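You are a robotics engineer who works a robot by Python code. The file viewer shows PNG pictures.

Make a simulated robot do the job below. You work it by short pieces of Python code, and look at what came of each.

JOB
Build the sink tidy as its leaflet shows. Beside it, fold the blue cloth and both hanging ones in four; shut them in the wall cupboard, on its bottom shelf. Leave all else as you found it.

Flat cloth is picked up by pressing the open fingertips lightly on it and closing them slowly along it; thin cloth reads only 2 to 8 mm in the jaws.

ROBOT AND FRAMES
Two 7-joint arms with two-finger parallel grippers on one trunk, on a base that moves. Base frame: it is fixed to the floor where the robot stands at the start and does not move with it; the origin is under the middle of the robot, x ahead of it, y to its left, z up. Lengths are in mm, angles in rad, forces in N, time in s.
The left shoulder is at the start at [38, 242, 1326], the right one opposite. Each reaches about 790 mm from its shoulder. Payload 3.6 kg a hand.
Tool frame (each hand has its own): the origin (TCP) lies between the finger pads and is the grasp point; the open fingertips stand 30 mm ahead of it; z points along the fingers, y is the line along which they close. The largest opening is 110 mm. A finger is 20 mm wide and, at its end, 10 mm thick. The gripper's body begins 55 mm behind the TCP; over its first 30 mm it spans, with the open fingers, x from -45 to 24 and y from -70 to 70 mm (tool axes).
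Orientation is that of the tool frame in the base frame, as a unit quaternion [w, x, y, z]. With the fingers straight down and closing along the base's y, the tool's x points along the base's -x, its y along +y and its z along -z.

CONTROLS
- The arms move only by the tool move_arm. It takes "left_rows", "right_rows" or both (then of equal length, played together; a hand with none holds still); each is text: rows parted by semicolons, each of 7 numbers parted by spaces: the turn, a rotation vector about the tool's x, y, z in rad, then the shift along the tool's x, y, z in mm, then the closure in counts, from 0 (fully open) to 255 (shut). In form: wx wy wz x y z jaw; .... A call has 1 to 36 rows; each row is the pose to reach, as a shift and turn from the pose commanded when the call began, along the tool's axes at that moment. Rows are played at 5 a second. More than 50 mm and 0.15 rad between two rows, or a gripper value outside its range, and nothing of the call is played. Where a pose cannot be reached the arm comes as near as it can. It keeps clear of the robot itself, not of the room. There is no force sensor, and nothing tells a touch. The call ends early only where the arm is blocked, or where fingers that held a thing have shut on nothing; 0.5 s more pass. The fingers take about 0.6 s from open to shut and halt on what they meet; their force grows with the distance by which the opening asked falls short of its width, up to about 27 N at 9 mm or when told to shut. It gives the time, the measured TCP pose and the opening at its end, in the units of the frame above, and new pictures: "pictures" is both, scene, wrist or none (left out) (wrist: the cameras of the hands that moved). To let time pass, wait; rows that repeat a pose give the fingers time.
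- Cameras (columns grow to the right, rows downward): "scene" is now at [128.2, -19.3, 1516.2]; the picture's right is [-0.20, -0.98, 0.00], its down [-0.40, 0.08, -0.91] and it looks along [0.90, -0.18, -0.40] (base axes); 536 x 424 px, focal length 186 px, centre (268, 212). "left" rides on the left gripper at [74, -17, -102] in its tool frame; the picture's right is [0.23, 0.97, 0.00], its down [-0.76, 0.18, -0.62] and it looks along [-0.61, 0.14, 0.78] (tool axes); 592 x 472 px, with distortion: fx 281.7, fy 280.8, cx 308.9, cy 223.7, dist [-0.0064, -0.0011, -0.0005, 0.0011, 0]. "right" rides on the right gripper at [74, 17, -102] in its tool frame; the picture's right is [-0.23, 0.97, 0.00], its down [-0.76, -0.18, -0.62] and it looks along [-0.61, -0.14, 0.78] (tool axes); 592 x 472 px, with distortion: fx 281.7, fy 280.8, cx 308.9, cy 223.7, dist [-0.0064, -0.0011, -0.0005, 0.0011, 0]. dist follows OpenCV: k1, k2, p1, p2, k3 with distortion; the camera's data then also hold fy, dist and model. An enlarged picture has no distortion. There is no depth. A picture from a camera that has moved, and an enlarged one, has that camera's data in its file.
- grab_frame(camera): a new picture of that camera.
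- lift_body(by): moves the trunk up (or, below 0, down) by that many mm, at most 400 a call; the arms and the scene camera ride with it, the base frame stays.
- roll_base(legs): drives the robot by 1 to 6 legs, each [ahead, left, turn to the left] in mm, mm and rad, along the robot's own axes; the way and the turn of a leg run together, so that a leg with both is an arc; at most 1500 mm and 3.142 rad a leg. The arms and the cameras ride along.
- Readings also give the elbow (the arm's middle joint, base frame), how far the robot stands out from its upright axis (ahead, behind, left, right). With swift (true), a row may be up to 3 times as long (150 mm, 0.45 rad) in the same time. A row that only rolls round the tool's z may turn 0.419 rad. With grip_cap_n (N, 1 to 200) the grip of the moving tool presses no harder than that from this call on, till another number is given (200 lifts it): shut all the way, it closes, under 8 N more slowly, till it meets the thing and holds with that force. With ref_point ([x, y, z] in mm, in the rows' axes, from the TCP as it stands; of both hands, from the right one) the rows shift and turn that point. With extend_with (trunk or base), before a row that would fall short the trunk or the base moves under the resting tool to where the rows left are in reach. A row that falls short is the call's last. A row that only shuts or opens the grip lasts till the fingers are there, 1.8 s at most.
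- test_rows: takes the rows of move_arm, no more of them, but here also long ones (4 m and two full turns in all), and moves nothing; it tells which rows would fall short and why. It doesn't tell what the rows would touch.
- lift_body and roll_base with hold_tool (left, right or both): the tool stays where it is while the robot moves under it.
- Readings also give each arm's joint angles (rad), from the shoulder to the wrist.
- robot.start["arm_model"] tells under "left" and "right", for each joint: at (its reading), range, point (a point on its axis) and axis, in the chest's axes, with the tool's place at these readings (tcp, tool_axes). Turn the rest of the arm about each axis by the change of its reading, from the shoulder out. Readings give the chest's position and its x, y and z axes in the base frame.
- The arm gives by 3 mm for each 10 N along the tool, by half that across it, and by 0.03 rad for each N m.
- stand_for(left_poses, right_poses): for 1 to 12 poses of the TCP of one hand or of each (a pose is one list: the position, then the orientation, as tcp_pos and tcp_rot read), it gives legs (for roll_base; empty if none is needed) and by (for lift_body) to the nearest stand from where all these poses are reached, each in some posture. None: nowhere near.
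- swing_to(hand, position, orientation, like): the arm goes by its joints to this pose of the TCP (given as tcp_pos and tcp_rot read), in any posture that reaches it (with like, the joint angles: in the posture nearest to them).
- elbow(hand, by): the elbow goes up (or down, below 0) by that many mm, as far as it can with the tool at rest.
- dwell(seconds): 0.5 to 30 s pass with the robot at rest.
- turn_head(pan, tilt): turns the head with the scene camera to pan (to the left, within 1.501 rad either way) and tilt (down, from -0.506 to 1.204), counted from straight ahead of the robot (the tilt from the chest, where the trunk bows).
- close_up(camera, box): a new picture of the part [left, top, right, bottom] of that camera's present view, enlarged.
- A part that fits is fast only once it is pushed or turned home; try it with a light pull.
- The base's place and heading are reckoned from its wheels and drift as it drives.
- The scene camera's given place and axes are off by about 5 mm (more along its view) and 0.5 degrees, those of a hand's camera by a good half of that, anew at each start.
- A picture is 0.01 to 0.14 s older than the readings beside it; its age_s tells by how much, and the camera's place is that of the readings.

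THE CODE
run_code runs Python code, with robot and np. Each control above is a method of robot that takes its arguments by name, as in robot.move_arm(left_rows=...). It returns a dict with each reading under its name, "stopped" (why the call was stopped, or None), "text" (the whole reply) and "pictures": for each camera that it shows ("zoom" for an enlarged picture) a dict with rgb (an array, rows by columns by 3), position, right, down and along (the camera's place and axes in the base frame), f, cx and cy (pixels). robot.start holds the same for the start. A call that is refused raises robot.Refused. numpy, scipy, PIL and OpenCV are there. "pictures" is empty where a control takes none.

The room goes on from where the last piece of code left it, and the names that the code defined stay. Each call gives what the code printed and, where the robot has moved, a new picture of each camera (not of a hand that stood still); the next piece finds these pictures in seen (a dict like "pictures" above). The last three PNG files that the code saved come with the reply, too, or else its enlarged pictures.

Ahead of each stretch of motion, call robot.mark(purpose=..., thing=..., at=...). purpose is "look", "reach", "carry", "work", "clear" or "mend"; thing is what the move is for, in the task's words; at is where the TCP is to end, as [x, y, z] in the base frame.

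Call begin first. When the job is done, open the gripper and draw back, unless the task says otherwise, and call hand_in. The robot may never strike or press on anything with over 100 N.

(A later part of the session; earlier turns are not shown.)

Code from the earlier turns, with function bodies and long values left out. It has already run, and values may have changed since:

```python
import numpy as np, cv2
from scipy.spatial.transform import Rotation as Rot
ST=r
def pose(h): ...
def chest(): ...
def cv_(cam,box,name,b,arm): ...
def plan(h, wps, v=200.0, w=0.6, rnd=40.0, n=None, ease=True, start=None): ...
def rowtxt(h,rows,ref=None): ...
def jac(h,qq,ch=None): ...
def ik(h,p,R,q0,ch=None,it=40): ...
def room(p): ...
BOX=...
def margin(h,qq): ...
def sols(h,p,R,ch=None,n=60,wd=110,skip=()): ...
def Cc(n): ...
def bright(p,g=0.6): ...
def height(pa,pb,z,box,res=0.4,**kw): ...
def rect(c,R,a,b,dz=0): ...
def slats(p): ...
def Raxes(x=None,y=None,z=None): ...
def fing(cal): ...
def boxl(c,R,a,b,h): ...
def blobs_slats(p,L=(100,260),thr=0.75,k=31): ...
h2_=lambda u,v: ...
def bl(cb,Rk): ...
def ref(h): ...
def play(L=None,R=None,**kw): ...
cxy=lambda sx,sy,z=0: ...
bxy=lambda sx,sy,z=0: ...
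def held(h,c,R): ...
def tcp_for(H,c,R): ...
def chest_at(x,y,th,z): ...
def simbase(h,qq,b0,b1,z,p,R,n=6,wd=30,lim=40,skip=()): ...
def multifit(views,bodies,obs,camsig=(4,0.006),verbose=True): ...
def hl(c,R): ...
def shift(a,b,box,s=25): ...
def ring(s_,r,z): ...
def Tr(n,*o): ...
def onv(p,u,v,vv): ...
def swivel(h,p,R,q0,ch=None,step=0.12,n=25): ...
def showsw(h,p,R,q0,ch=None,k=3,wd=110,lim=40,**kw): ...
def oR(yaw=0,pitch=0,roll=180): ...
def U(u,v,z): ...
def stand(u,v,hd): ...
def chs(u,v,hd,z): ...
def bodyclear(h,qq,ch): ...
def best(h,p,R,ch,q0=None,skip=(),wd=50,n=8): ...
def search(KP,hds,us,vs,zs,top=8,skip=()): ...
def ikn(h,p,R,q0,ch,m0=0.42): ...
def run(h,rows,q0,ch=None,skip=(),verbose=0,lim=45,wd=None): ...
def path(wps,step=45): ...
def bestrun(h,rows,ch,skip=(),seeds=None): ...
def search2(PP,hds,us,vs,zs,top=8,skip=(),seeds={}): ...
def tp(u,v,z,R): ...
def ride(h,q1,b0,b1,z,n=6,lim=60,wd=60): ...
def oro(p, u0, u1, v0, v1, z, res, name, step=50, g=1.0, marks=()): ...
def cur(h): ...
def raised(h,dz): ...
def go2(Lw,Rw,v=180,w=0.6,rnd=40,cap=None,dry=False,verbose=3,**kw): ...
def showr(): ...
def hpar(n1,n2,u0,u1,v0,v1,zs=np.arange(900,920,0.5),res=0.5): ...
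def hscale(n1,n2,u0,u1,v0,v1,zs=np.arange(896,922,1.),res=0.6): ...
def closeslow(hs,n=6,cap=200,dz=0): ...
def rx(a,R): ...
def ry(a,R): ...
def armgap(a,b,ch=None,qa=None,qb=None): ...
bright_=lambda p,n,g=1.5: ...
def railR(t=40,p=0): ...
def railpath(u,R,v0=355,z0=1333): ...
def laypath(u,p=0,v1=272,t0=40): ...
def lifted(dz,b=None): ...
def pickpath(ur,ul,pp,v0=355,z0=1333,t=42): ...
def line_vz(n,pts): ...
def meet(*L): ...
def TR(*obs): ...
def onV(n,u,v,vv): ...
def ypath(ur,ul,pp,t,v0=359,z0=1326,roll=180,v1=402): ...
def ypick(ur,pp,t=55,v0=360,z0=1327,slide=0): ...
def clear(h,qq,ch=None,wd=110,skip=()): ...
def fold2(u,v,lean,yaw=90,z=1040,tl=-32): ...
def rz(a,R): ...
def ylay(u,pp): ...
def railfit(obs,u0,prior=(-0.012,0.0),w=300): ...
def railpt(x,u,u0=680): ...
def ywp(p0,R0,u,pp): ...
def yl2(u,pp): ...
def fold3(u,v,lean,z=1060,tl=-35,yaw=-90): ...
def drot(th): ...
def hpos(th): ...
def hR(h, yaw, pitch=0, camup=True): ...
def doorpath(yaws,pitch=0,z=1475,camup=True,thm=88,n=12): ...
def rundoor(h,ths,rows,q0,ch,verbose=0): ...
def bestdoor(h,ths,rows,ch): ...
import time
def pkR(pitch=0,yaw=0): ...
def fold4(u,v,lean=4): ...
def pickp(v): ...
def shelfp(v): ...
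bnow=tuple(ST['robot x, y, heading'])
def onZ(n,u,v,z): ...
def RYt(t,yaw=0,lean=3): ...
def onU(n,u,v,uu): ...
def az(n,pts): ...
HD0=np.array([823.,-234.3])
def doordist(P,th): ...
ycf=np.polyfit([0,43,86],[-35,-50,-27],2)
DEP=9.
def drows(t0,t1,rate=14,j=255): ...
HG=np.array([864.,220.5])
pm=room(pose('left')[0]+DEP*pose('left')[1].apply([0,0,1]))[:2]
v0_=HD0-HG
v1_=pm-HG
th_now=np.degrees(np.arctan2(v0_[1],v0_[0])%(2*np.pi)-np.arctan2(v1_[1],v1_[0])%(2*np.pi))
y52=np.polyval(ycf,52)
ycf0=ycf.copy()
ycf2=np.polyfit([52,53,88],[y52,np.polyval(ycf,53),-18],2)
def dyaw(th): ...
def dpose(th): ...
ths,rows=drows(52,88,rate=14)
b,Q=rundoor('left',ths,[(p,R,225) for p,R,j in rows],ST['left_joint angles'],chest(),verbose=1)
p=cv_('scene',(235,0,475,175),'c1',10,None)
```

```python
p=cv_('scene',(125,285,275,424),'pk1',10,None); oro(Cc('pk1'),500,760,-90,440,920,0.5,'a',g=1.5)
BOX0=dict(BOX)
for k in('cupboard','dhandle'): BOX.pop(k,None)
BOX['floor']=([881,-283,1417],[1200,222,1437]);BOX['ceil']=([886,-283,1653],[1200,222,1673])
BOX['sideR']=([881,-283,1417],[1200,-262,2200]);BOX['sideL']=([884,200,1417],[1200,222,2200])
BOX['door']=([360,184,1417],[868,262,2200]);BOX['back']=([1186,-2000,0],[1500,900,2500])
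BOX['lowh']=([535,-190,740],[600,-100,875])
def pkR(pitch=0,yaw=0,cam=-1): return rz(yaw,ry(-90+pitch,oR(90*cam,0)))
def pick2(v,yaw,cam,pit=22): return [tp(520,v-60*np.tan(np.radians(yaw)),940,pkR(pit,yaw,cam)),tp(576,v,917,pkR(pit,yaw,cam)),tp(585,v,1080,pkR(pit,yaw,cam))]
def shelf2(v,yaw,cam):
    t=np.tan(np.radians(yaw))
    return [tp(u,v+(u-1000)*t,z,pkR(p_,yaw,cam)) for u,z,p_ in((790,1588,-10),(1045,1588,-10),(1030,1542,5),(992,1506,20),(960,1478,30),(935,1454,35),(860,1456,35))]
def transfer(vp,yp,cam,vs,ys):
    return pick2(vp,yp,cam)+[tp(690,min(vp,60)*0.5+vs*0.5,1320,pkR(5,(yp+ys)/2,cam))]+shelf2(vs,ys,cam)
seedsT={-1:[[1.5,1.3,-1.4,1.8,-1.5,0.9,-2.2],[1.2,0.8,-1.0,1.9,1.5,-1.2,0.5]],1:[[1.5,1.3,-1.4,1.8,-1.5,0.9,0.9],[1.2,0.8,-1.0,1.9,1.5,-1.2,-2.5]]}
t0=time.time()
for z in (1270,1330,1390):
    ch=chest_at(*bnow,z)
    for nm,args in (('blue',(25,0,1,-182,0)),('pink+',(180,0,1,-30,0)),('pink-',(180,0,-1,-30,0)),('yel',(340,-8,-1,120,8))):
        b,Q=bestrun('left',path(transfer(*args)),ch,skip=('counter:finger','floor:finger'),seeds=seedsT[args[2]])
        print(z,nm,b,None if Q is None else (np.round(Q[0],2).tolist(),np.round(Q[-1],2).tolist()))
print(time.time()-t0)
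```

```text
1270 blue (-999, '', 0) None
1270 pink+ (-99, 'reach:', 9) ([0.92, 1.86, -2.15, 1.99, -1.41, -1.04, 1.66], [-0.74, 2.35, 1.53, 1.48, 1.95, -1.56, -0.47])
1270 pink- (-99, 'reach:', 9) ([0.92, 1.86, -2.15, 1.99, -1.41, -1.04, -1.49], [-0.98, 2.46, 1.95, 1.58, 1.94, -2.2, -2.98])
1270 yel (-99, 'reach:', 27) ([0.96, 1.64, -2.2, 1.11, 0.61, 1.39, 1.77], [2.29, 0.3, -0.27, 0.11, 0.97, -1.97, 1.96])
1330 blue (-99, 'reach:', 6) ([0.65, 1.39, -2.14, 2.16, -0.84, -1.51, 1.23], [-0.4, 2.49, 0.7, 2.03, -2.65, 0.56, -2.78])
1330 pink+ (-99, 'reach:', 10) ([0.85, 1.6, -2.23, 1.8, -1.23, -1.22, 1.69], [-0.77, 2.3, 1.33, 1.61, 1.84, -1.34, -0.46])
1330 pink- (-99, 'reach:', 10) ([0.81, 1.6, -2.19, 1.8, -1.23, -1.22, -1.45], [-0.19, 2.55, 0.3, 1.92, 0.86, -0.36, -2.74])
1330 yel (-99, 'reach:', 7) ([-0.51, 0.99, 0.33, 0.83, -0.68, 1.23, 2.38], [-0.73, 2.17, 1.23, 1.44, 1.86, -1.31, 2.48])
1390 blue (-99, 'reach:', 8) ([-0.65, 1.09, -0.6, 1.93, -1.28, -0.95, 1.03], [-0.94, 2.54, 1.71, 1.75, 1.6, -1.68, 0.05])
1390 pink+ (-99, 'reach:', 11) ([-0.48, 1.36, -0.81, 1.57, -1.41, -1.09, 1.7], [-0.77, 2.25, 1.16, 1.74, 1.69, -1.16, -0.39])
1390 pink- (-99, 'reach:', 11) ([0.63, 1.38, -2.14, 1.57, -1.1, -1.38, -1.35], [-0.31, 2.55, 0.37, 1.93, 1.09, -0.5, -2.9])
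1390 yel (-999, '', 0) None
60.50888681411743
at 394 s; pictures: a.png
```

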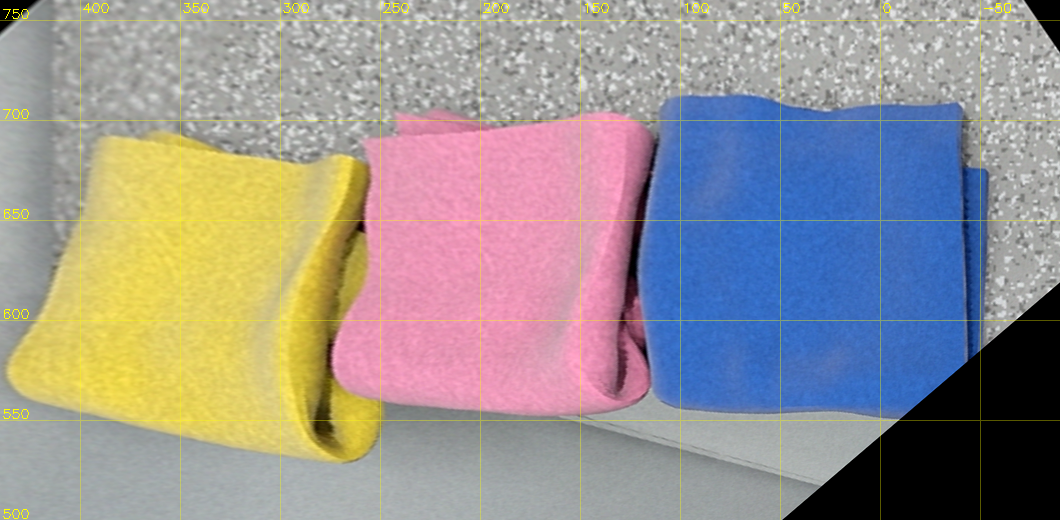

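```python
def pick2(v,yaw,cam,pit=25):
    t=np.tan(np.radians(yaw));R=pkR(pit,yaw,cam)
    return [tp(u,v+(u-576)*t,z,R) for u,z in((525,942),(576,917),(620,965),(700,1060))]
def shelf2(v,yaw,cam):
    t=np.tan(np.radians(yaw))
    return [tp(u,v+(u-1000)*t,z,pkR(p_,yaw,cam)) for u,z,p_ in((815,1588,-8),(1045,1588,-8),(1030,1542,5),(992,1506,20),(960,1478,30),(935,1454,35),(860,1456,35))]
def transfer(vp,yp,cam,vs,ys,ym=-20):
    return pick2(vp,yp,cam)+[tp(790,min(vp,60),1280,pkR(10,ym,cam))]+shelf2(vs,ys,cam)
def bestrun2(h,rows,ch,skip=(),k=8):
    out=[]
    ss=[x[0] for x in sols(h,rows[0][0],rows[0][1],ch) if margin(h,x[0])>0.2 and x[1]>10]
    for q0 in ss[::max(1,len(ss)//k)]:
        b,Q=run(h,rows,q0,ch,skip);out.append((b,Q))
    out.sort(key=lambda x:-x[0][0]);return out
t0=time.time()
for z in (1270,1340):
    ch=chest_at(*bnow,z)
    for nm,args in (('blue',(32,0,1,-182,0)),('pink+',(190,0,1,-30,0)),('pink-',(190,0,-1,-30,0)),('yel',(340,-10,-1,120,8))):
        o=bestrun2('left',path(transfer(*args),60),ch,skip=('counter:finger','floor:finger'),k=5)
        for b,Q in o[:2]: print(z,nm,b,np.round(Q[0],2).tolist(),np.round(Q[-1],2).tolist())
print(time.time()-t0)
```

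```text
1270 pink+ (5, 'lim:', 17) [-0.35, 0.09, 1.13, 1.99, -2.13, 1.47, 0.06] [2.26, 0.79, -1.4, 1.48, -2.28, 1.7, 1.68]
1270 pink+ (5, 'door:upper', 17) [-0.6, 0.23, 0.96, 1.99, -1.83, 1.09, 0.21] [2.35, 0.79, -1.53, 1.48, -2.17, 1.61, 1.72]
1270 pink- (5, 'ceil:body', 21) [-0.04, -0.02, 1.36, 1.99, 1.86, -1.92, 1.03] [1.83, 0.57, -0.64, 1.48, 1.75, -2.29, 2.85]
1270 pink- (4, 'lim:', 29) [0.28, -0.05, 1.61, 1.99, 1.95, -2.43, 1.19] [1.8, -0.33, 0.58, 1.48, 0.49, -2.63, 2.08]
1340 blue (5, 'ceil:body', 21) [0.06, 1.43, -1.46, 2.16, -0.89, -1.29, 1.11] [1.77, 0.41, -0.95, 1.63, 1.62, -2.14, 0.03]
1340 blue (-12, 'door:upper', 15) [0.57, 1.42, -2.01, 2.16, -0.83, -1.39, 1.17] [2.01, 0.51, -1.31, 1.63, 1.69, -1.82, 0.0]
1340 pink+ (-45, 'door:upper', 17) [-0.72, 0.4, 0.68, 1.77, -1.44, 0.71, 0.03] [2.55, 0.81, -2.1, 1.63, -1.88, 1.14, 2.03]
1340 pink+ (-45, 'door:upper', 17) [-0.06, -0.05, 1.32, 1.77, -2.48, 1.76, -0.35] [2.55, 0.81, -2.09, 1.63, -1.89, 1.14, 2.02]
1340 pink- (5, 'ceil:body', 21) [-0.58, 0.25, 0.82, 1.77, 1.92, -0.97, 0.54] [1.45, 0.41, -0.3, 1.63, 1.55, -2.45, 2.81]
1340 pink- (3, 'lim:', 29) [-0.23, 0.01, 1.15, 1.77, 1.78, -1.52, 0.69] [1.42, -0.03, 0.16, 1.63, 1.22, -2.8, 2.61]
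15.947291374206543
at 394 s; pictures: none, as the robot has not moved
```

```python
def shelf2(v,yaw,cam):
    t=np.tan(np.radians(yaw))
    return [tp(u,v+(u-1000)*t,z,pkR(p_,yaw,cam)) for u,z,p_ in((815,1580,-8),(1035,1580,-8),(1022,1540,5),(988,1505,20),(958,1478,30),(935,1454,35),(870,1456,35))]
def shoulder(ch): return jac('left',np.array(ST['left_joint angles']),ch)[0][1]
def distok(rows,ch):
    S=shoulder(ch);d=[np.linalg.norm(p-190*R.apply([0,0,1])-S) for p,R,j in rows];return min(d),max(d)
print(room(shoulder(chest())))
PTH={'pb':path(pick2(32,0,1),70),'pp':path(pick2(190,0,-1),70),'py':path(pick2(340,-10,-1),70),'sr':path(shelf2(-182,0,1),80),'sm':path(shelf2(-30,0,-1),80),'sl':path(shelf2(120,8,-1),80)}
for z in (1209,1270,1340,1420,1500):
    ch=chest_at(*bnow,z);print(z,room(shoulder(ch)).round(),{k:tuple(np.round(distok(x,ch)).astype(int).tolist()) for k,x in PTH.items()})
```

```text
[ 332.  -102.5 1207. ]
1209 [ 338. -103. 1206.] {'pb': (209, 242), 'pp': (334, 355), 'py': (488, 519), 'sr': (437, 595), 'sm': (436, 594), 'sl': (463, 624)}
1270 [ 321. -105. 1268.] {'pb': (254, 298), 'pp': (364, 396), 'py': (506, 548), 'sr': (402, 576), 'sm': (401, 575), 'sl': (430, 606)}
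1340 [ 304. -106. 1339.] {'pb': (304, 365), 'pp': (402, 449), 'py': (534, 588), 'sr': (369, 560), 'sm': (369, 560), 'sl': (400, 592)}
1420 [ 299. -107. 1419.] {'pb': (362, 439), 'pp': (447, 512), 'py': (569, 637), 'sr': (334, 539), 'sm': (334, 540), 'sl': (369, 573)}
1500 [ 294. -107. 1500.] {'pb': (427, 516), 'pp': (501, 579), 'py': (613, 692), 'sr': (316, 531), 'sm': (317, 531), 'sl': (353, 565)}
at 394 s; pictures: none, as the robot has not moved
```

```python
ch=chest_at(*bnow,1360)
def lst(p,R,ch,cl=10,wd=30):
    o=[x for x in sols('left',p,R,ch,n=120,wd=wd,skip=('counter:finger','floor:finger')) if x[1]>=cl and margin('left',x[0])>0.2 and bodyclear('left',x[0],ch)>0]
    o.sort(key=lambda x:(np.sign(x[0][5]),x[0][2]))
    for qq,c,k in o: print('  ',np.round(qq,2).tolist(),'el',room(jac('left',qq,ch)[0][3]).round(),c,k,'self',round(bodyclear('left',qq,ch)))
for nm,P in (('blue pick',pick2(32,0,1)[1]),('mid',tp(790,0,1280,pkR(10,0,1))),('entry R',shelf2(-182,0,1)[0]),('deep R',shelf2(-182,0,1)[1]),('end R',shelf2(-182,0,1)[5])):
    print(nm);lst(*P,ch)
```

```text
blue pick
   [0.83, 1.22, -2.22, 1.96, -0.7, -1.39, 1.25] el [ 356.  184. 1255.] 90 counter:body self 171
   [0.36, 1.28, -1.65, 1.96, -0.83, -1.2, 1.1] el [ 311.  186. 1246.] 90 counter:body self 171
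   [0.03, 1.27, -1.27, 1.96, -0.9, -1.09, 1.02] el [ 284.  182. 1239.] 90 counter:body self 171
   [-0.66, 0.95, -0.32, 1.96, -1.15, -0.57, 0.65] el [ 181.  133. 1198.] 90 counter:body self 171
   [-0.73, 0.67, -0.04, 1.96, -1.16, -0.23, 0.28] el [ 134.   71. 1164.] 90 counter:body self 171
   [-0.73, 0.51, 0.07, 1.96, -0.34, -0.07, -0.73] el [ 121.   32. 1145.] 90 counter:body self 171
   [-0.72, 0.45, 0.11, 1.96, 0.6, -0.08, -1.7] el [ 118.   17. 1139.] 90 counter:body self 171
   [-0.71, 0.36, 0.18, 1.96, 1.18, -0.17, -2.31] el [ 115.   -9. 1128.] 90 counter:body self 150
   [-0.54, -0.09, 0.52, 1.96, 1.47, -0.75, -2.63] el [ 152. -134. 1086.] 90 counter:body self 20
   [0.8, 1.23, -2.18, 1.96, 1.65, 1.38, -2.69] el [ 352.  185. 1255.] 90 counter:body self 171
   [0.21, 1.28, -1.49, 1.96, 1.65, 1.15, -2.71] el [ 299.  185. 1243.] 90 counter:body self 171
   [-0.73, 0.53, 0.06, 1.96, 2.47, 0.08, 2.68] el [ 122.   37. 1148.] 90 counter:body self 171
   [-0.72, 0.41, 0.14, 1.96, -2.22, 0.12, 1.0] el [ 116.    6. 1134.] 90 counter:body self 164
   [-0.68, 0.23, 0.27, 1.96, -1.94, 0.33, 0.48] el [ 118.  -44. 1114.] 90 counter:body self 116
mid
entry R
   [2.52, 0.64, -1.94, 2.06, 0.92, -1.39, 0.57] el [ 461.   73. 1561.] 49 door:upper self 125
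   [2.25, 0.69, -1.63, 2.06, 0.92, -1.53, 0.41] el [ 496.   87. 1512.] 35 door:upper self 125
   [1.96, 0.66, -1.29, 2.06, 0.9, -1.67, 0.24] el [ 532.   84. 1455.] 38 door:upper self 125
   [1.63, 0.51, -0.89, 2.06, 0.83, -1.81, -0.02] el [ 572.   52. 1380.] 75 door:upper self 125
   [1.38, 0.26, -0.56, 2.06, 0.69, -1.9, -0.34] el [ 599.  -15. 1313.] 89 ceil:finger self 125
   [1.26, -0.0, -0.35, 2.06, 0.53, -1.9, -0.65] el [ 604.  -91. 1275.] 89 ceil:finger self 125
   [1.24, -0.05, -0.32, 2.06, 2.43, 1.89, 1.23] el [ 603. -104. 1271.] 89 ceil:finger self 125
deep R
   [2.29, 0.15, -2.28, 1.01, 0.66, -0.62, 0.48] el [ 555.  -60. 1539.] 13 ceil:body self 154
   [2.13, 0.24, -1.9, 1.01, 0.62, -0.72, 0.19] el [ 572.  -36. 1503.] 13 ceil:body self 170
   [1.95, 0.26, -1.51, 1.01, 0.54, -0.81, -0.08] el [ 589.  -28. 1461.] 13 ceil:body self 182
   [1.7, 0.18, -0.97, 1.01, 0.39, -0.89, -0.45] el [ 607.  -47. 1403.] 13 ceil:body self 187
   [1.53, -0.01, -0.46, 1.01, 0.2, -0.91, -0.85] el [ 616.  -96. 1360.] 14 ceil:body self 171
end R
   [2.28, 0.38, -1.9, 1.33, 1.76, -1.2, -0.27] el [ 537.    4. 1536.] 35 sideR:body self 186
   [1.97, 0.4, -1.4, 1.33, 1.55, -1.57, -0.24] el [ 572.   12. 1468.] 35 sideR:body self 200
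   [1.65, 0.24, -0.82, 1.33, 1.31, -1.95, -0.3] el [ 604.  -25. 1390.] 35 sideR:body self 198
   [1.51, 0.07, -0.5, 1.33, 1.09, -2.13, -0.41] el [ 614.  -71. 1353.] 35 sideR:body self 181
   [2.47, 0.27, -2.25, 1.33, -1.69, 0.93, 2.3] el [ 511.  -25. 1579.] 35 sideR:body self 171
   [2.18, 0.4, -1.73, 1.33, -2.2, 1.33, 2.15] el [ 549.   10. 1514.] 35 sideR:body self 192
   [1.91, 0.38, -1.29, 1.33, -2.61, 1.64, 1.92] el [ 578.    9. 1454.] 35 sideR:body self 202
at 394 s; pictures: none, as the robot has not moved
```

```python
def simseq(q0,z0,steps,verbose=0,skip=('counter:finger','floor:finger'),b=None,start=None,jaw=200):
    # steps: ('w',[wps]) or ('z',dz)
    b=bnow if b is None else b;qq=np.array(q0,float);z=z0;cur=start;out=[]
    for k,x in steps:
        ch=chest_at(*b,z)
        if k=='w':
            rows=[(p,R,jaw) for p,R,_ in path([cur]+[w[:2] for w in x],35)[1:]]
            bb,Q=run('left',rows,qq,ch,skip,verbose);qq=Q[-1];cur=x[-1][:2];out.append((bb,np.round(qq,2).tolist(),round(np.abs(np.diff(Q,axis=0)).max(),2) if len(Q)>1 else 0))
        elif k=='z':
            w=(999,'')
            for t in np.linspace(0,1,6)[1:]:
                bb,Q=run('left',[(cur[0]+[0,0,x*t],cur[1],jaw)],qq,chest_at(*b,z+x*t),skip,verbose);qq=Q[-1];w=min(w,bb[:2])
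            z+=x;cur=(cur[0]+[0,0,x],cur[1]);out.append((w,np.round(qq,2).tolist()))
    return out,qq,cur,z
pD,RD_=ref('left');zD=RD_.apply([0,0,1]);qD=np.array(ST['left_joint angles'])
def ypk(pit=30,yaw=-10):
    t=np.tan(np.radians(yaw));R=pkR(pit,yaw,-1)
    return [tp(u,338+(u-576)*t,z,R) for u,z in((520,950),(576,917),(620,962),(700,1060))]
for pit in (30,38):
  for dz in (130,200):
    P=ypk(pit)
    st=[('w',[(pD-45*zD,RD_)]),('w',[(U(380,275,1330),Rot.from_rotvec(0.15*(P[0][1]*RD_.inv()).as_rotvec())*RD_),(U(440,320,1100),Rot.from_rotvec(0.7*(P[0][1]*RD_.inv()).as_rotvec())*RD_),P[0]]),('w',P[1:2]),('w',P[2:]),('w',[tp(770,170,1240,pkR(15,0,-1)),tp(810,90,1580-dz,pkR(-8,10,-1))]),('z',dz),('w',shelf2(120,10,-1)[1:])]
    o=simseq(qD,1209,st,start=(pD,RD_))[0];print(pit,dz)
    for x in o: print('   ',x)
```

```text
30 130
    ((-41, 'door:finger', 0), [1.57, 2.11, -0.31, 1.14, -1.2, 2.0, -1.21], np.float64(0.09))
    ((-99, 'reach:', 13), [2.25, 2.38, -1.84, 1.49, -1.75, 1.48, -2.98], np.float64(0.72))
    ((-99, 'reach:', 0), [2.86, 2.48, -2.07, 1.5, -2.1, 1.48, -2.94], np.float64(0.3))
    ((-99, 'reach:', 0), [2.57, 1.91, -2.21, 1.46, -1.42, 1.08, -2.71], np.float64(0.13))
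    ((14, 'lim:', 13), [2.57, 1.32, -1.79, 2.02, -2.74, 1.04, -0.74], np.float64(0.19))
    ((-63, 'door:upper'), [2.55, 1.23, -1.96, 1.92, -2.77, 0.93, -0.62])
    ((-55, 'door:upper', 0), [2.53, 0.91, -2.14, 1.44, -1.91, 1.17, -1.28], np.float64(0.51))
30 200
    ((-41, 'door:finger', 0), [1.57, 2.11, -0.31, 1.14, -1.2, 2.0, -1.21], np.float64(0.09))
    ((-99, 'reach:', 13), [2.25, 2.38, -1.84, 1.49, -1.75, 1.48, -2.98], np.float64(0.72))
    ((-99, 'reach:', 0), [2.86, 2.48, -2.07, 1.5, -2.1, 1.48, -2.94], np.float64(0.3))
    ((-99, 'reach:', 0), [2.57, 1.91, -2.21, 1.46, -1.42, 1.08, -2.71], np.float64(0.13))
    ((-99, 'reach:', 11), [1.7, 1.42, -1.0, 2.14, -2.81, 1.03, -0.81], np.float64(0.86))
    ((-99, 'reach:'), [1.63, 1.32, -1.06, 2.0, -2.81, 0.97, -0.84])
    ((-99, 'reach:', 0), [2.03, 1.06, -1.59, 1.59, -2.31, 1.34, -1.26], np.float64(0.93))
38 130
    ((-41, 'door:finger', 0), [1.57, 2.11, -0.31, 1.14, -1.2, 2.0, -1.21], np.float64(0.09))
    ((-99, 'reach:', 14), [1.93, 2.1, -2.15, 1.43, -0.94, 0.87, -2.95], np.float64(0.37))
    ((-99, 'reach:', 0), [2.23, 2.07, -2.28, 1.4, -1.17, 0.91, -2.96], np.float64(0.97))
    ((-99, 'reach:', 0), [2.47, 1.82, -2.13, 1.44, -1.52, 1.16, -2.63], np.float64(0.08))
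    ((14, 'lim:', 13), [2.56, 1.32, -1.78, 2.02, -2.74, 1.04, -0.75], np.float64(0.2))
    ((-63, 'door:upper'), [2.54, 1.23, -1.95, 1.92, -2.77, 0.94, -0.62])
    ((-55, 'door:upper', 0), [2.52, 0.91, -2.13, 1.44, -1.91, 1.18, -1.28], np.float64(0.51))
38 200
    ((-41, 'door:finger', 0), [1.57, 2.11, -0.31, 1.14, -1.2, 2.0, -1.21], np.float64(0.09))
    ((-99, 'reach:', 14), [1.93, 2.1, -2.15, 1.43, -0.94, 0.87, -2.95], np.float64(0.37))
    ((-99, 'reach:', 0), [2.23, 2.07, -2.28, 1.4, -1.17, 0.91, -2.96], np.float64(0.97))
    ((-99, 'reach:', 0), [2.47, 1.82, -2.13, 1.44, -1.52, 1.16, -2.63], np.float64(0.08))
    ((-99, 'reach:', 11), [1.7, 1.42, -1.0, 2.14, -2.81, 1.03, -0.81], np.float64(0.85))
    ((-99, 'reach:'), [1.63, 1.32, -1.06, 2.0, -2.81, 0.97, -0.84])
    ((-99, 'reach:', 0), [2.03, 1.06, -1.6, 1.59, -2.31, 1.33, -1.26], np.float64(0.42))
at 394 s; pictures: none, as the robot has not moved
```

```python
def ypk(pit=30,yaw=-4):
    t=np.tan(np.radians(yaw));R=pkR(pit,yaw,-1)
    return [tp(u,335+(u-576)*t,z,R) for u,z in((520,950),(576,917),(620,962),(700,1060))]
for z in (1209,1290):
    print('pick',z);lst(*ypk(30)[1],chest_at(*bnow,z),cl=5)
for z in (1340,1420):
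  for i in (0,1,5):
    print('slot',z,i);lst(*shelf2(120,10,-1)[i],chest_at(*bnow,z),cl=5)
```

```text
pick 1209
   [2.58, 2.34, -2.2, 1.45, 2.24, -1.14, 0.71] el [ 201.  126. 1043.] 22 wall:fore self 275
   [1.09, 1.86, -1.87, 1.45, -2.32, -0.79, -0.53] el [ 255.  197. 1236.] 22 wall:fore self 341
   [0.25, 1.85, -1.35, 1.45, -1.82, -1.01, -0.7] el [ 310.  203. 1266.] 22 wall:fore self 342
   [-0.08, 1.88, -1.16, 1.45, -1.63, -1.13, -0.72] el [ 337.  203. 1272.] 22 wall:fore self 339
   [-0.6, 1.99, -0.93, 1.45, -1.26, -1.4, -0.69] el [ 396.  197. 1274.] 22 wall:fore self 328
   [-0.82, 0.93, 0.88, 1.45, 2.5, -0.9, 0.49] el [ 188.  148. 1095.] 22 wall:fore self 298
   [-0.07, 0.58, 1.16, 1.45, 1.93, -1.73, 0.98] el [281.  86. 964.] 22 wall:fore self 228
   [0.17, 0.51, 1.3, 1.45, 1.84, -2.04, 1.07] el [337.  74. 948.] 22 wall:fore self 211
   [1.49, 0.68, 2.09, 1.45, 0.3, -2.54, 0.23] el [ 537.  130. 1142.] 22 wall:fore self 275
   [1.64, 0.75, 2.16, 1.45, -0.03, -2.34, -0.03] el [ 528.  144. 1175.] 22 wall:fore self 284
   [2.36, 1.08, 2.25, 1.45, -1.09, -1.54, -0.64] el [ 423.  192. 1268.] 22 wall:fore self 320
   [2.04, 0.95, 2.26, 1.45, -0.71, -1.85, -0.47] el [ 475.  176. 1242.] 22 wall:fore self 305
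   [1.41, 1.9, -2.05, 1.45, 0.18, 0.73, 2.39] el [ 233.  192. 1217.] 22 wall:fore self 337
   [0.66, 1.84, -1.61, 1.45, 0.62, 0.89, 2.03] el [ 282.  201. 1254.] 22 wall:fore self 342
   [0.24, 1.85, -1.34, 1.45, 0.79, 1.01, 1.9] el [ 311.  203. 1266.] 22 wall:fore self 341
   [-0.52, 1.97, -0.96, 1.45, 1.05, 1.35, 1.68] el [ 385.  199. 1275.] 22 wall:fore self 330
   [1.67, 0.76, 2.17, 1.45, 1.37, 2.3, 1.39] el [ 525.  146. 1181.] 22 wall:fore self 286
   [2.08, 0.97, 2.26, 1.45, 1.24, 1.81, 1.51] el [ 468.  178. 1247.] 22 wall:fore self 307
pick 1290
   [0.89, 1.58, -1.98, 1.2, -1.94, -0.94, -0.7] el [ 297.  206. 1263.] 22 wall:fore self 346
   [0.56, 1.58, -1.65, 1.2, -1.94, -0.95, -0.7] el [ 298.  206. 1263.] 22 wall:fore self 346
   [0.16, 1.58, -1.25, 1.2, -1.93, -0.95, -0.7] el [ 298.  206. 1264.] 22 wall:fore self 346
   [-0.19, 1.58, -0.91, 1.2, -1.93, -0.95, -0.7] el [ 299.  207. 1264.] 22 wall:fore self 346
   [-0.77, 1.59, -0.34, 1.2, -1.9, -0.97, -0.71] el [ 302.  207. 1265.] 22 wall:fore self 346
   [-0.93, 1.34, 0.2, 1.2, -2.55, -0.76, -0.47] el [ 248.  195. 1230.] 22 wall:fore self 339
   [-0.41, 0.8, 0.69, 1.2, 2.27, -1.06, 0.46] el [ 218.  124. 1099.] 22 wall:fore self 271
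   [-0.15, 0.61, 0.95, 1.2, 1.94, -1.42, 0.64] el [ 259.   89. 1049.] 22 wall:fore self 232
   [0.15, 0.48, 1.24, 1.2, 1.69, -1.81, 0.73] el [ 327.   65. 1026.] 22 wall:fore self 202
   [0.53, 0.43, 1.61, 1.2, 1.37, -2.22, 0.71] el [ 416.   61. 1043.] 22 wall:fore self 194
   [0.93, 0.52, 2.01, 1.2, 0.82, -2.4, 0.43] el [ 483.   88. 1109.] 22 wall:fore self 231
   [1.08, 0.6, 2.17, 1.2, 0.5, -2.33, 0.21] el [ 495.  106. 1143.] 22 wall:fore self 250
   [1.28, 1.58, -2.36, 1.2, 0.69, 0.94, 1.95] el [ 296.  206. 1263.] 22 wall:fore self 346
   [0.67, 1.58, -1.76, 1.2, 0.7, 0.95, 1.94] el [ 298.  206. 1263.] 22 wall:fore self 346
   [0.27, 1.58, -1.37, 1.2, 0.7, 0.95, 1.94] el [ 298.  206. 1264.] 22 wall:fore self 346
   [-0.05, 1.58, -1.04, 1.2, 0.71, 0.95, 1.94] el [ 299.  206. 1264.] 22 wall:fore self 346
   [-0.86, 1.27, 0.26, 1.2, -0.03, 0.74, 2.43] el [ 235.  188. 1215.] 22 wall:fore self 334
   [-0.69, 1.08, 0.42, 1.2, -0.62, 0.77, 2.77] el [ 213.  167. 1171.] 22 wall:fore self 314
   [0.85, 0.49, 1.94, 1.2, 2.27, 2.4, 1.83] el [ 475.   81. 1094.] 22 wall:fore self 222
   [1.09, 0.6, 2.17, 1.2, 1.91, 2.32, 1.63] el [ 495.  107. 1145.] 22 wall:fore self 251
slot 1340 0
   [1.33, 0.93, -0.37, 1.91, 0.94, -1.37, 2.53] el [ 476.  154. 1310.] 14 door:fore self 258
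   [1.24, 0.55, 0.0, 1.91, 0.88, -1.62, 2.24] el [ 545.   80. 1267.] 65 door:fore self 246
   [1.27, 0.25, 0.23, 1.91, 0.79, -1.76, 1.98] el [ 588.    3. 1264.] 68 door:body self 208
   [-0.0, 2.28, 0.28, 1.91, 0.53, -0.65, -2.63] el [ 322.  128. 1547.] 6 door:upper self 249
   [1.43, -0.13, 0.55, 1.91, 0.57, -1.83, 1.58] el [ 615. -104. 1304.] 68 door:body self 168
   [1.42, -0.12, 0.54, 1.91, 2.57, 1.83, -2.7] el [ 615. -101. 1302.] 68 door:body self 169
slot 1340 1
   [2.18, 0.48, -2.25, 0.6, 1.2, -0.12, 2.58] el [ 544.   40. 1476.] 14 ceil:body self 210
   [2.1, 0.52, -1.93, 0.6, 1.2, -0.22, 2.35] el [ 548.   48. 1461.] 14 ceil:body self 217
   [1.9, 0.53, -1.24, 0.6, 1.01, -0.4, 2.03] el [ 561.   50. 1427.] 13 ceil:body self 223
   [1.81, 0.48, -0.88, 0.6, 0.88, -0.49, 1.88] el [ 570.   42. 1411.] 13 ceil:body self 223
   [1.75, 0.42, -0.56, 0.6, 0.76, -0.56, 1.73] el [ 579.   31. 1401.] 13 ceil:body self 219
   [1.71, 0.33, -0.22, 0.6, 0.61, -0.62, 1.57] el [ 588.   14. 1393.] 14 ceil:body self 212
   [1.72, 0.17, 0.31, 0.6, 0.35, -0.68, 1.28] el [ 599.  -17. 1396.] 13 ceil:body self 197
   [1.81, 0.04, 0.87, 0.6, 0.06, -0.69, 0.96] el [ 602.  -46. 1416.] 13 ceil:body self 180
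   [2.08, 0.53, -1.87, 0.6, -2.07, 0.24, -0.94] el [ 549.   49. 1458.] 14 ceil:body self 218
   [1.87, 0.51, -1.11, 0.6, -2.39, 0.44, -1.38] el [ 564.   48. 1421.] 13 ceil:body self 224
   [1.79, 0.47, -0.8, 0.6, -2.54, 0.51, -1.56] el [ 572.   40. 1409.] 13 ceil:body self 222
   [1.92, -0.02, 1.3, 0.6, 2.63, 0.65, -2.77] el [ 597.  -59. 1439.] 13 ceil:body self 168
slot 1340 5
   [2.36, 0.73, -2.11, 1.07, 1.98, -1.08, 2.29] el [ 481.   99. 1497.] 23 door:upper self 244
   [2.16, 0.78, -1.7, 1.08, 1.78, -1.28, 2.35] el [ 496.  109. 1461.] 13 door:upper self 253
   [1.81, 0.72, -1.0, 1.07, 1.48, -1.61, 2.37] el [ 530.  101. 1403.] 22 door:upper self 256
   [1.6, 0.51, -0.38, 1.07, 1.16, -1.89, 2.28] el [ 569.   59. 1361.] 41 door:body self 238
   [1.56, 0.33, -0.04, 1.07, 0.89, -2.0, 2.15] el [ 591.   19. 1351.] 41 door:body self 219
   [1.59, 0.12, 0.32, 1.07, 0.53, -2.01, 1.94] el [ 608.  -31. 1358.] 41 door:body self 196
   [1.72, -0.09, 0.76, 1.07, 0.02, -1.88, 1.62] el [ 612.  -86. 1390.] 41 door:body self 169
   [1.84, -0.18, 1.05, 1.07, -0.3, -1.73, 1.43] el [ 607. -111. 1421.] 41 door:body self 152
   [2.37, -0.17, 2.13, 1.07, -1.45, -1.05, 1.0] el [ 544. -114. 1540.] 41 door:body self 122
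   [2.21, 0.77, -1.79, 1.07, -2.01, 1.23, -1.49] el [ 492.  108. 1469.] 14 door:upper self 252
   [2.02, 0.78, -1.43, 1.07, -2.28, 1.4, -1.57] el [ 507.  110. 1439.] 12 door:upper self 256
   [1.64, 0.02, 0.51, 1.07, 2.16, 1.97, -2.63] el [ 612.  -58. 1369.] 41 door:body self 184
   [1.79, -0.15, 0.94, 1.07, 1.84, 1.79, -2.76] el [ 609. -103. 1409.] 41 door:body self 158
slot 1420 0
   [0.96, 0.9, -0.18, 2.04, 0.77, -1.27, 2.51] el [ 451.  149. 1322.] 15 door:fore self 254
   [0.96, 0.36, 0.21, 2.04, 0.78, -1.54, 2.02] el [ 537.   29. 1268.] 68 door:body self 202
slot 1420 1
   [2.07, 0.61, -2.16, 0.84, 0.08, -0.27, -2.62] el [ 532.   73. 1526.] 13 ceil:body self 234
   [1.56, 0.57, -0.82, 0.84, 0.61, -0.46, 2.14] el [ 559.   68. 1427.] 13 ceil:body self 243
   [1.46, 0.45, -0.4, 0.84, 0.59, -0.55, 1.81] el [ 574.   43. 1405.] 13 ceil:body self 231
   [1.43, 0.21, 0.18, 0.84, 0.48, -0.66, 1.35] el [ 596.  -11. 1395.] 14 ceil:body self 206
   [1.77, -0.13, 1.39, 0.84, 0.08, -0.73, 0.44] el [ 607.  -93. 1476.] 13 ceil:body self 166
   [1.96, -0.12, 1.85, 0.84, -0.08, -0.69, 0.09] el [ 596.  -92. 1519.] 13 ceil:body self 156
slot 1420 5
   [1.52, 0.76, -0.81, 1.26, 1.33, -1.56, 2.4] el [ 521.  114. 1418.] 8 door:upper self 268
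   [1.39, 0.64, -0.51, 1.26, 1.2, -1.71, 2.34] el [ 540.   91. 1390.] 35 door:upper self 255
   [1.31, 0.4, -0.09, 1.26, 0.94, -1.9, 2.19] el [ 572.   37. 1362.] 41 door:body self 226
   [1.33, 0.16, 0.26, 1.26, 0.64, -1.96, 1.96] el [ 595.  -23. 1362.] 41 door:body self 199
   [1.48, -0.12, 0.73, 1.26, 0.12, -1.84, 1.57] el [ 612.  -98. 1402.] 41 door:body self 171
   [1.38, 0.03, 0.45, 1.26, 2.31, 1.93, -2.59] el [ 605.  -56. 1374.] 41 door:body self 186
at 394 s; pictures: none, as the robot has not moved
```

```python
BOX['door']=([362,183,1417],[868,221,2200]);BOX['dh']=([402,203,1444],[414,252,1608])
ZT=1350;chT=chest_at(*bnow,ZT)
def fkp(qq,ch):
    pts,Rt,_=jac('left',qq,ch);return pts[7],Rot.from_matrix(Rt)
pA=pD-48*zD
qq=qD.copy()
for t in np.linspace(0,1,4)[1:]: qq,e=ikn('left',pD-48*t*zD,RD_,qq,chest())
for t in np.linspace(0,1,6)[1:]: qq,e=ikn('left',pA,RD_,qq,chest_at(*bnow,1209+(ZT-1209)*t))
qA=qq;print(np.round(qA,2),room(jac('left',qA,chT)[0][3]).round(),{k:v for k,v in clear('left',qA,chT,30).items() if v[0]<60})
PB=pick2(32,0,1,28)
for P in PB[:2]:
    showsw('left',*P,[0.83,1.22,-2.22,1.96,-0.7,-1.39,1.25],chT,k=4,wd=45)
    print()
```

```text
[ 2.3  2.2 -1.   1.6 -1.4  1.9 -1.2] [ 145.  149. 1262.] {'wall': (48, 'fore'), 'door': (3, 'finger'), 'dh': (25, 'finger')}
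    [-0.97, 1.13, -0.2, 2.16, -1.06, -0.76, 0.73] el [ 175.  162. 1252.] mg 0.18 {}
    [-0.79, 1.3, -0.48, 2.16, -0.98, -0.98, 0.89] el [ 223.  185. 1266.] mg 0.35 {}
    [-0.51, 1.39, -0.81, 2.16, -0.92, -1.11, 0.98] el [ 252.  193. 1273.] mg 0.35 {}
    [-0.2, 1.42, -1.16, 2.16, -0.88, -1.18, 1.03] el [ 270.  196. 1276.] mg 0.35 {}
    [0.12, 1.43, -1.51, 2.16, -0.85, -1.24, 1.07] el [ 283.  198. 1278.] mg 0.35 {}
    [0.44, 1.43, -1.86, 2.16, -0.82, -1.3, 1.11] el [ 297.  199. 1279.] mg 0.35 {}
    [0.76, 1.4, -2.2, 2.16, -0.78, -1.36, 1.16] el [ 313.  199. 1281.] mg 0.35 {}

    [-0.72, 0.93, -0.2, 2.03, -0.93, -0.49, 0.38] el [ 169.  129. 1191.] mg 0.43 {}
    [-0.6, 1.12, -0.45, 2.03, -0.93, -0.72, 0.64] el [ 211.  161. 1215.] mg 0.48 {}
    [-0.37, 1.24, -0.76, 2.03, -0.88, -0.89, 0.8] el [ 248.  178. 1231.] mg 0.48 {}
    [-0.09, 1.3, -1.11, 2.03, -0.83, -1.01, 0.9] el [ 276.  186. 1241.] mg 0.48 {}
    [0.21, 1.33, -1.46, 2.03, -0.79, -1.1, 0.98] el [ 298.  190. 1248.] mg 0.48 {}
    [0.52, 1.32, -1.8, 2.03, -0.74, -1.18, 1.05] el [ 318.  191. 1253.] mg 0.48 {}
    [0.82, 1.29, -2.15, 2.03, -0.69, -1.28, 1.14] el [ 343.  191. 1259.] mg 0.41 {}
    [1.09, 1.21, -2.49, 2.03, -0.6, -1.41, 1.25] el [ 375.  187. 1265.] mg 0.08 {}
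at 394 s; pictures: none, as the robot has not moved
```

```python
def jpath(qs,ch,n=None,dq=0.13):
    from scipy.interpolate import CubicSpline
    qs=np.array(qs,float);s=np.r_[0,np.cumsum(np.linalg.norm(np.diff(qs,axis=0),axis=1))]
    f=CubicSpline(s,qs,bc_type='natural');ss=np.linspace(0,s[-1],400);P=[fkp(f(x),ch) for x in ss]
    return ss,f,P
def rep(Q,ch,wd=40,k=1,lim=45):
    for i,qq in enumerate(Q):
        if i%k and i<len(Q)-1: continue
        p,R=fkp(qq,ch);print(i,room(p).round(),'dir',room(R.apply([0,0,1])).round(2),'el',room(jac('left',qq,ch)[0][3]).round(),np.round(qq,2).tolist(),{k_:v for k_,v in clear('left',qq,ch,wd,('counter:finger','floor:finger')).items() if v[0]<lim},round(bodyclear('left',qq,ch)))
pB=pA+U(0,0,-105);qq=qA
for t in np.linspace(0,1,5)[1:]: qq,e=ikn('left',pA+(pB-pA)*t,RD_,qq,chT)
qB=qq
qP,e=ik('left',*PB[0],np.array([0.6,1.42,-2.0,2.16,-0.8,-1.33,1.13]),chT)
ss,f,P=jpath([qA,qB,qP],chT);rep([f(x) for x in ss[::20]]+[qP],chT)
```

```text
0 [ 354.  263. 1492.] dir [ 0.9 -0.3  0. ] el [ 145.  149. 1262.] [2.29, 2.19, -1.01, 1.55, -1.37, 1.94, -1.2] {'door': (-1, 'finger'), 'dh': (27, 'finger')} 303
1 [ 346.  266. 1437.] dir [ 0.9 -0.3 -0. ] el [ 148.  133. 1220.] [2.45, 2.29, -1.14, 1.6, -1.47, 2.01, -1.31] {'door': (3, 'finger'), 'dh': (35, 'finger')} 286
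2 [ 354.  263. 1386.] dir [ 0.9 -0.3  0. ] el [ 160.  117. 1182.] [2.6, 2.38, -1.26, 1.66, -1.55, 2.07, -1.4] {'rail': (0, 'body'), 'door': (22, 'finger')} 269
3 [ 374.  256. 1346.] dir [ 0.9 -0.3 -0. ] el [ 175.  103. 1155.] [2.7, 2.45, -1.38, 1.71, -1.62, 2.1, -1.45] {'rail': (1, 'body')} 254
4 [ 399.  248. 1318.] dir [ 0.9 -0.3 -0. ] el [ 189.   94. 1137.] [2.77, 2.5, -1.48, 1.75, -1.67, 2.08, -1.48] {'rail': (-6, 'wrist')} 243
5 [ 425.  240. 1298.] dir [ 0.9 -0.4 -0.1] el [ 197.   87. 1127.] [2.81, 2.53, -1.57, 1.79, -1.7, 2.03, -1.47] {'rail': (-8, 'fore')} 236
6 [ 450.  235. 1284.] dir [ 0.9 -0.3 -0.1] el [ 198.   85. 1125.] [2.81, 2.54, -1.64, 1.83, -1.72, 1.95, -1.43] {'rail': (1, 'fore')} 234
7 [ 473.  233. 1273.] dir [ 0.9 -0.3 -0.1] el [ 194.   86. 1128.] [2.78, 2.53, -1.71, 1.87, -1.71, 1.84, -1.36] {'rail': (7, 'fore')} 235
8 [ 493.  232. 1265.] dir [ 0.9 -0.3 -0.2] el [ 184.   91. 1137.] [2.72, 2.51, -1.77, 1.9, -1.7, 1.71, -1.27] {'rail': (13, 'fore')} 241
9 [ 512.  234. 1259.] dir [ 0.9 -0.2 -0.3] el [ 171.   98. 1152.] [2.63, 2.47, -1.82, 1.93, -1.67, 1.54, -1.15] {'rail': (20, 'fore')} 249
10 [ 530.  235. 1253.] dir [ 0.9 -0.2 -0.3] el [ 157.  108. 1174.] [2.52, 2.42, -1.87, 1.96, -1.63, 1.36, -1.01] {'rail': (27, 'fore')} 261
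11 [ 550.  235. 1246.] dir [ 0.9 -0.1 -0.3] el [ 145.  121. 1202.] [2.39, 2.36, -1.9, 1.99, -1.58, 1.15, -0.85] {'rail': (36, 'fore')} 274
12 [ 570.  230. 1237.] dir [ 0.9 -0.1 -0.4] el [ 139.  135. 1235.] [2.24, 2.28, -1.93, 2.01, -1.52, 0.92, -0.67] {} 289
13 [ 591.  221. 1222.] dir [ 0.9 -0.1 -0.4] el [ 141.  149. 1270.] [2.07, 2.19, -1.95, 2.03, -1.44, 0.67, -0.48] {} 303
14 [ 610.  206. 1200.] dir [ 0.9 -0.1 -0.4] el [ 153.  164. 1303.] [1.89, 2.1, -1.97, 2.05, -1.37, 0.41, -0.28] {} 317
15 [ 624.  184. 1169.] dir [ 0.9 -0.1 -0.4] el [ 175.  179. 1330.] [1.69, 1.99, -1.98, 2.07, -1.28, 0.14, -0.06] {} 329
16 [ 629.  158. 1129.] dir [ 0.9 -0.1 -0.4] el [ 204.  191. 1347.] [1.48, 1.89, -1.99, 2.09, -1.19, -0.14, 0.17] {} 315
17 [ 620.  128. 1083.] dir [ 0.9 -0.1 -0.4] el [ 238.  200. 1351.] [1.26, 1.77, -2.0, 2.11, -1.1, -0.43, 0.41] {} 287
18 [ 595.   96. 1035.] dir [ 0.9 -0.1 -0.4] el [ 269.  205. 1339.] [1.04, 1.65, -2.01, 2.13, -1.0, -0.73, 0.65] {} 251
19 [553.  64. 990.] dir [ 0.9 -0.  -0.4] el [ 293.  205. 1313.] [0.81, 1.53, -2.01, 2.14, -0.9, -1.04, 0.89] {} 211
20 [498.  32. 956.] dir [ 0.9 -0.  -0.5] el [ 303.  199. 1280.] [0.59, 1.42, -2.01, 2.16, -0.8, -1.33, 1.13] {} 175
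at 394 s; pictures: none, as the robot has not moved
```

```python
def hRr(yaw,pitch,roll): # pitch>0 down; roll 0 = camera up, +90 = camera toward +v
    return hR('left',yaw,-pitch)*Rot.from_euler('z',-roll,degrees=True)
print(room(hRr(0,28,90).apply([1,0,0])).round(2),(hRr(0,28,90).inv()*pkR(28,0,1)).magnitude())
def toblue(D=(620,165,1150),yD=-5,pD_=27):
    return [(U(352,250,1385),hRr(-8,0,0),40),(U(500,200,1290),hRr(-4,14,30),45),(U(*D),hRr(yD,pD_,62),45),(U(590,85,1030),hRr(-2,28,82),45),PB[0]+(45,)]
for D,yD in (((620,165,1150),-5),((620,150,1160),-10),((630,180,1150),0)):
    rows=plan('left',toblue(D,yD),start=(pA,RD_,170),v=190,rnd=50)
    for ds in (-0.25,0,0.25):
        nv=np.linalg.svd(jac('left',qA,chT)[2])[2][-1];q0,e=ik('left',pA,RD_,qA+ds*nv,chT)
        b,Q=run('left',rows,q0,chT,('counter:finger','door:finger'))
        print(D,ds,len(rows),b,np.round(Q[-1],2).tolist(),round(np.abs(np.diff(Q,axis=0)).max(),2))
rows=plan('left',toblue(),start=(pA,RD_,170),v=190,rnd=50);b,Q=run('left',rows,qA,chT,('counter:finger','door:finger'));rep(Q,chT)
```

```text
[-0.  1.  0.] 2.3551386880256624e-16
(620, 165, 1150) -0.25 22 (-99, 'reach:', 6) [0.75, 1.4, -2.2, 2.16, -0.78, -1.36, 1.15] 1.32
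(620, 165, 1150) 0 22 (-99, 'reach:', 6) [0.75, 1.4, -2.2, 2.16, -0.78, -1.36, 1.15] 1.32
(620, 165, 1150) 0.25 22 (-99, 'reach:', 6) [0.75, 1.4, -2.2, 2.16, -0.78, -1.36, 1.15] 1.32
(620, 150, 1160) -0.25 22 (-99, 'reach:', 6) [0.76, 1.4, -2.2, 2.16, -0.78, -1.36, 1.16] 1.75
(620, 150, 1160) 0 22 (-99, 'reach:', 6) [0.76, 1.4, -2.2, 2.16, -0.78, -1.36, 1.16] 1.75
(620, 150, 1160) 0.25 22 (-99, 'reach:', 6) [0.76, 1.4, -2.2, 2.16, -0.78, -1.36, 1.16] 1.75
(630, 180, 1150) -0.25 23 (-99, 'reach:', 6) [0.84, 1.39, -2.3, 2.16, -0.76, -1.39, 1.17] 1.99
(630, 180, 1150) 0 23 (-99, 'reach:', 6) [0.84, 1.39, -2.3, 2.16, -0.76, -1.39, 1.17] 1.99
(630, 180, 1150) 0.25 23 (-99, 'reach:', 6) [0.84, 1.39, -2.3, 2.16, -0.76, -1.39, 1.17] 1.99
0 [ 354.  262. 1483.] dir [ 1.  -0.3  0. ] el [ 154.  149. 1248.] [2.38, 2.19, -1.04, 1.58, -1.45, 1.97, -1.19] {'door': (-2, 'finger'), 'dh': (27, 'finger')} 302
1 [ 353.  259. 1454.] dir [ 1.  -0.2  0. ] el [ 159.  139. 1218.] [2.51, 2.26, -1.11, 1.67, -1.52, 1.98, -1.18] {'door': (-5, 'finger'), 'dh': (26, 'finger')} 291
2 [ 354.  254. 1418.] dir [ 1.  -0.2  0. ] el [ 163.  119. 1184.] [2.62, 2.37, -1.18, 1.77, -1.59, 1.97, -1.18] {'rail': (35, 'body'), 'door': (-9, 'finger'), 'dh': (33, 'finger')} 271
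3 [ 365.  247. 1387.] dir [ 1.  -0.1 -0. ] el [ 156.   95. 1160.] [2.63, 2.48, -1.25, 1.88, -1.57, 1.86, -1.15] {'rail': (23, 'body'), 'door': (19, 'finger')} 248
4 [ 387.  238. 1363.] dir [ 1.  -0.1 -0.1] el [ 153.   82. 1149.] [2.63, 2.54, -1.33, 1.97, -1.59, 1.78, -1.02] {'rail': (34, 'body'), 'door': (39, 'finger')} 235
5 [ 417.  228. 1343.] dir [ 1.  -0.1 -0.1] el [ 194.   84. 1125.] [2.82, 2.55, -1.42, 2.06, -1.82, 1.88, -0.88] {'rail': (41, 'body'), 'door': (33, 'body')} 233
6 [ 442.  219. 1336.] dir [ 1.  -0.1 -0.1] el [ 182.   83. 1131.] [2.75, 2.55, -1.49, 2.11, -1.79, 1.76, -0.66] {'door': (27, 'body'), 'dh': (37, 'cam')} 233
7 [ 477.  208. 1304.] dir [ 1.  -0.1 -0.2] el [  45.   71. 1358.] [1.58, 2.55, -1.59, 2.19, -0.47, 0.62, -1.04] {'door': (24, 'cam'), 'dh': (31, 'cam')} 252
8 [ 505.  199. 1281.] dir [ 1.  -0.1 -0.2] el [  63.   92. 1380.] [1.47, 2.46, -1.62, 2.22, -0.35, 0.46, -0.99] {'door': (38, 'cam')} 265
9 [ 530.  191. 1255.] dir [ 0.9 -0.1 -0.3] el [  86.  115. 1392.] [1.39, 2.36, -1.65, 2.24, -0.2, 0.31, -0.96] {} 280
10 [ 554.  184. 1227.] dir [ 0.9 -0.1 -0.3] el [ 112.  137. 1395.] [1.34, 2.26, -1.67, 2.24, -0.05, 0.18, -0.96] {} 296
11 [ 578.  177. 1198.] dir [ 0.9 -0.1 -0.4] el [ 140.  158. 1388.] [1.32, 2.14, -1.71, 2.21, 0.02, 0.08, -0.88] {} 312
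12 [ 600.  169. 1170.] dir [ 0.9 -0.1 -0.4] el [ 169.  175. 1377.] [1.32, 2.03, -1.75, 2.18, 0.09, -0.01, -0.81] {} 318
13 [ 611.  156. 1141.] dir [ 0.9 -0.1 -0.5] el [ 185.  183. 1358.] [1.42, 1.96, -1.89, 2.17, 0.13, -0.08, -0.75] {} 310
14 [ 610.  139. 1110.] dir [ 0.9 -0.1 -0.5] el [ 185.  183. 1327.] [1.68, 1.95, -2.18, 2.18, 0.03, -0.17, -0.6] {} 291
15 [ 602.  118. 1080.] dir [ 0.9 -0.1 -0.5] el [ 180.  177. 1298.] [1.9, 1.98, -2.46, 2.2, -0.12, -0.25, -0.44] {} 268
16 [ 593.   98. 1049.] dir [ 0.9 -0.  -0.5] el [ 234.  199. 1334.] [1.49, 1.77, -2.33, 2.21, -0.75, -0.56, 0.53] {} 245
17 [ 576.   79. 1023.] dir [ 0.9 -0.  -0.5] el [ 260.  203. 1330.] [1.43, 1.67, -2.43, 2.21, -0.79, -0.77, 0.74] {} 224
18 [ 552.   63. 1000.] dir [ 0.9 -0.  -0.5] el [ 285.  205. 1322.] [1.17, 1.57, -2.34, 2.21, -0.8, -0.99, 0.92] {} 206
19 [525.  48. 978.] dir [ 0.9 -0.  -0.5] el [ 303.  204. 1306.] [1.01, 1.49, -2.33, 2.19, -0.79, -1.2, 1.05] {} 190
20 [505.  36. 962.] dir [ 0.9 -0.  -0.5] el [ 313.  201. 1288.] [0.86, 1.42, -2.28, 2.17, -0.78, -1.33, 1.14] {} 179
21 [499.  32. 956.] dir [ 0.9  0.  -0.5] el [ 312.  199. 1281.] [0.75, 1.4, -2.2, 2.16, -0.78, -1.36, 1.15] {} 176
at 394 s; pictures: none, as the robot has not moved
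```

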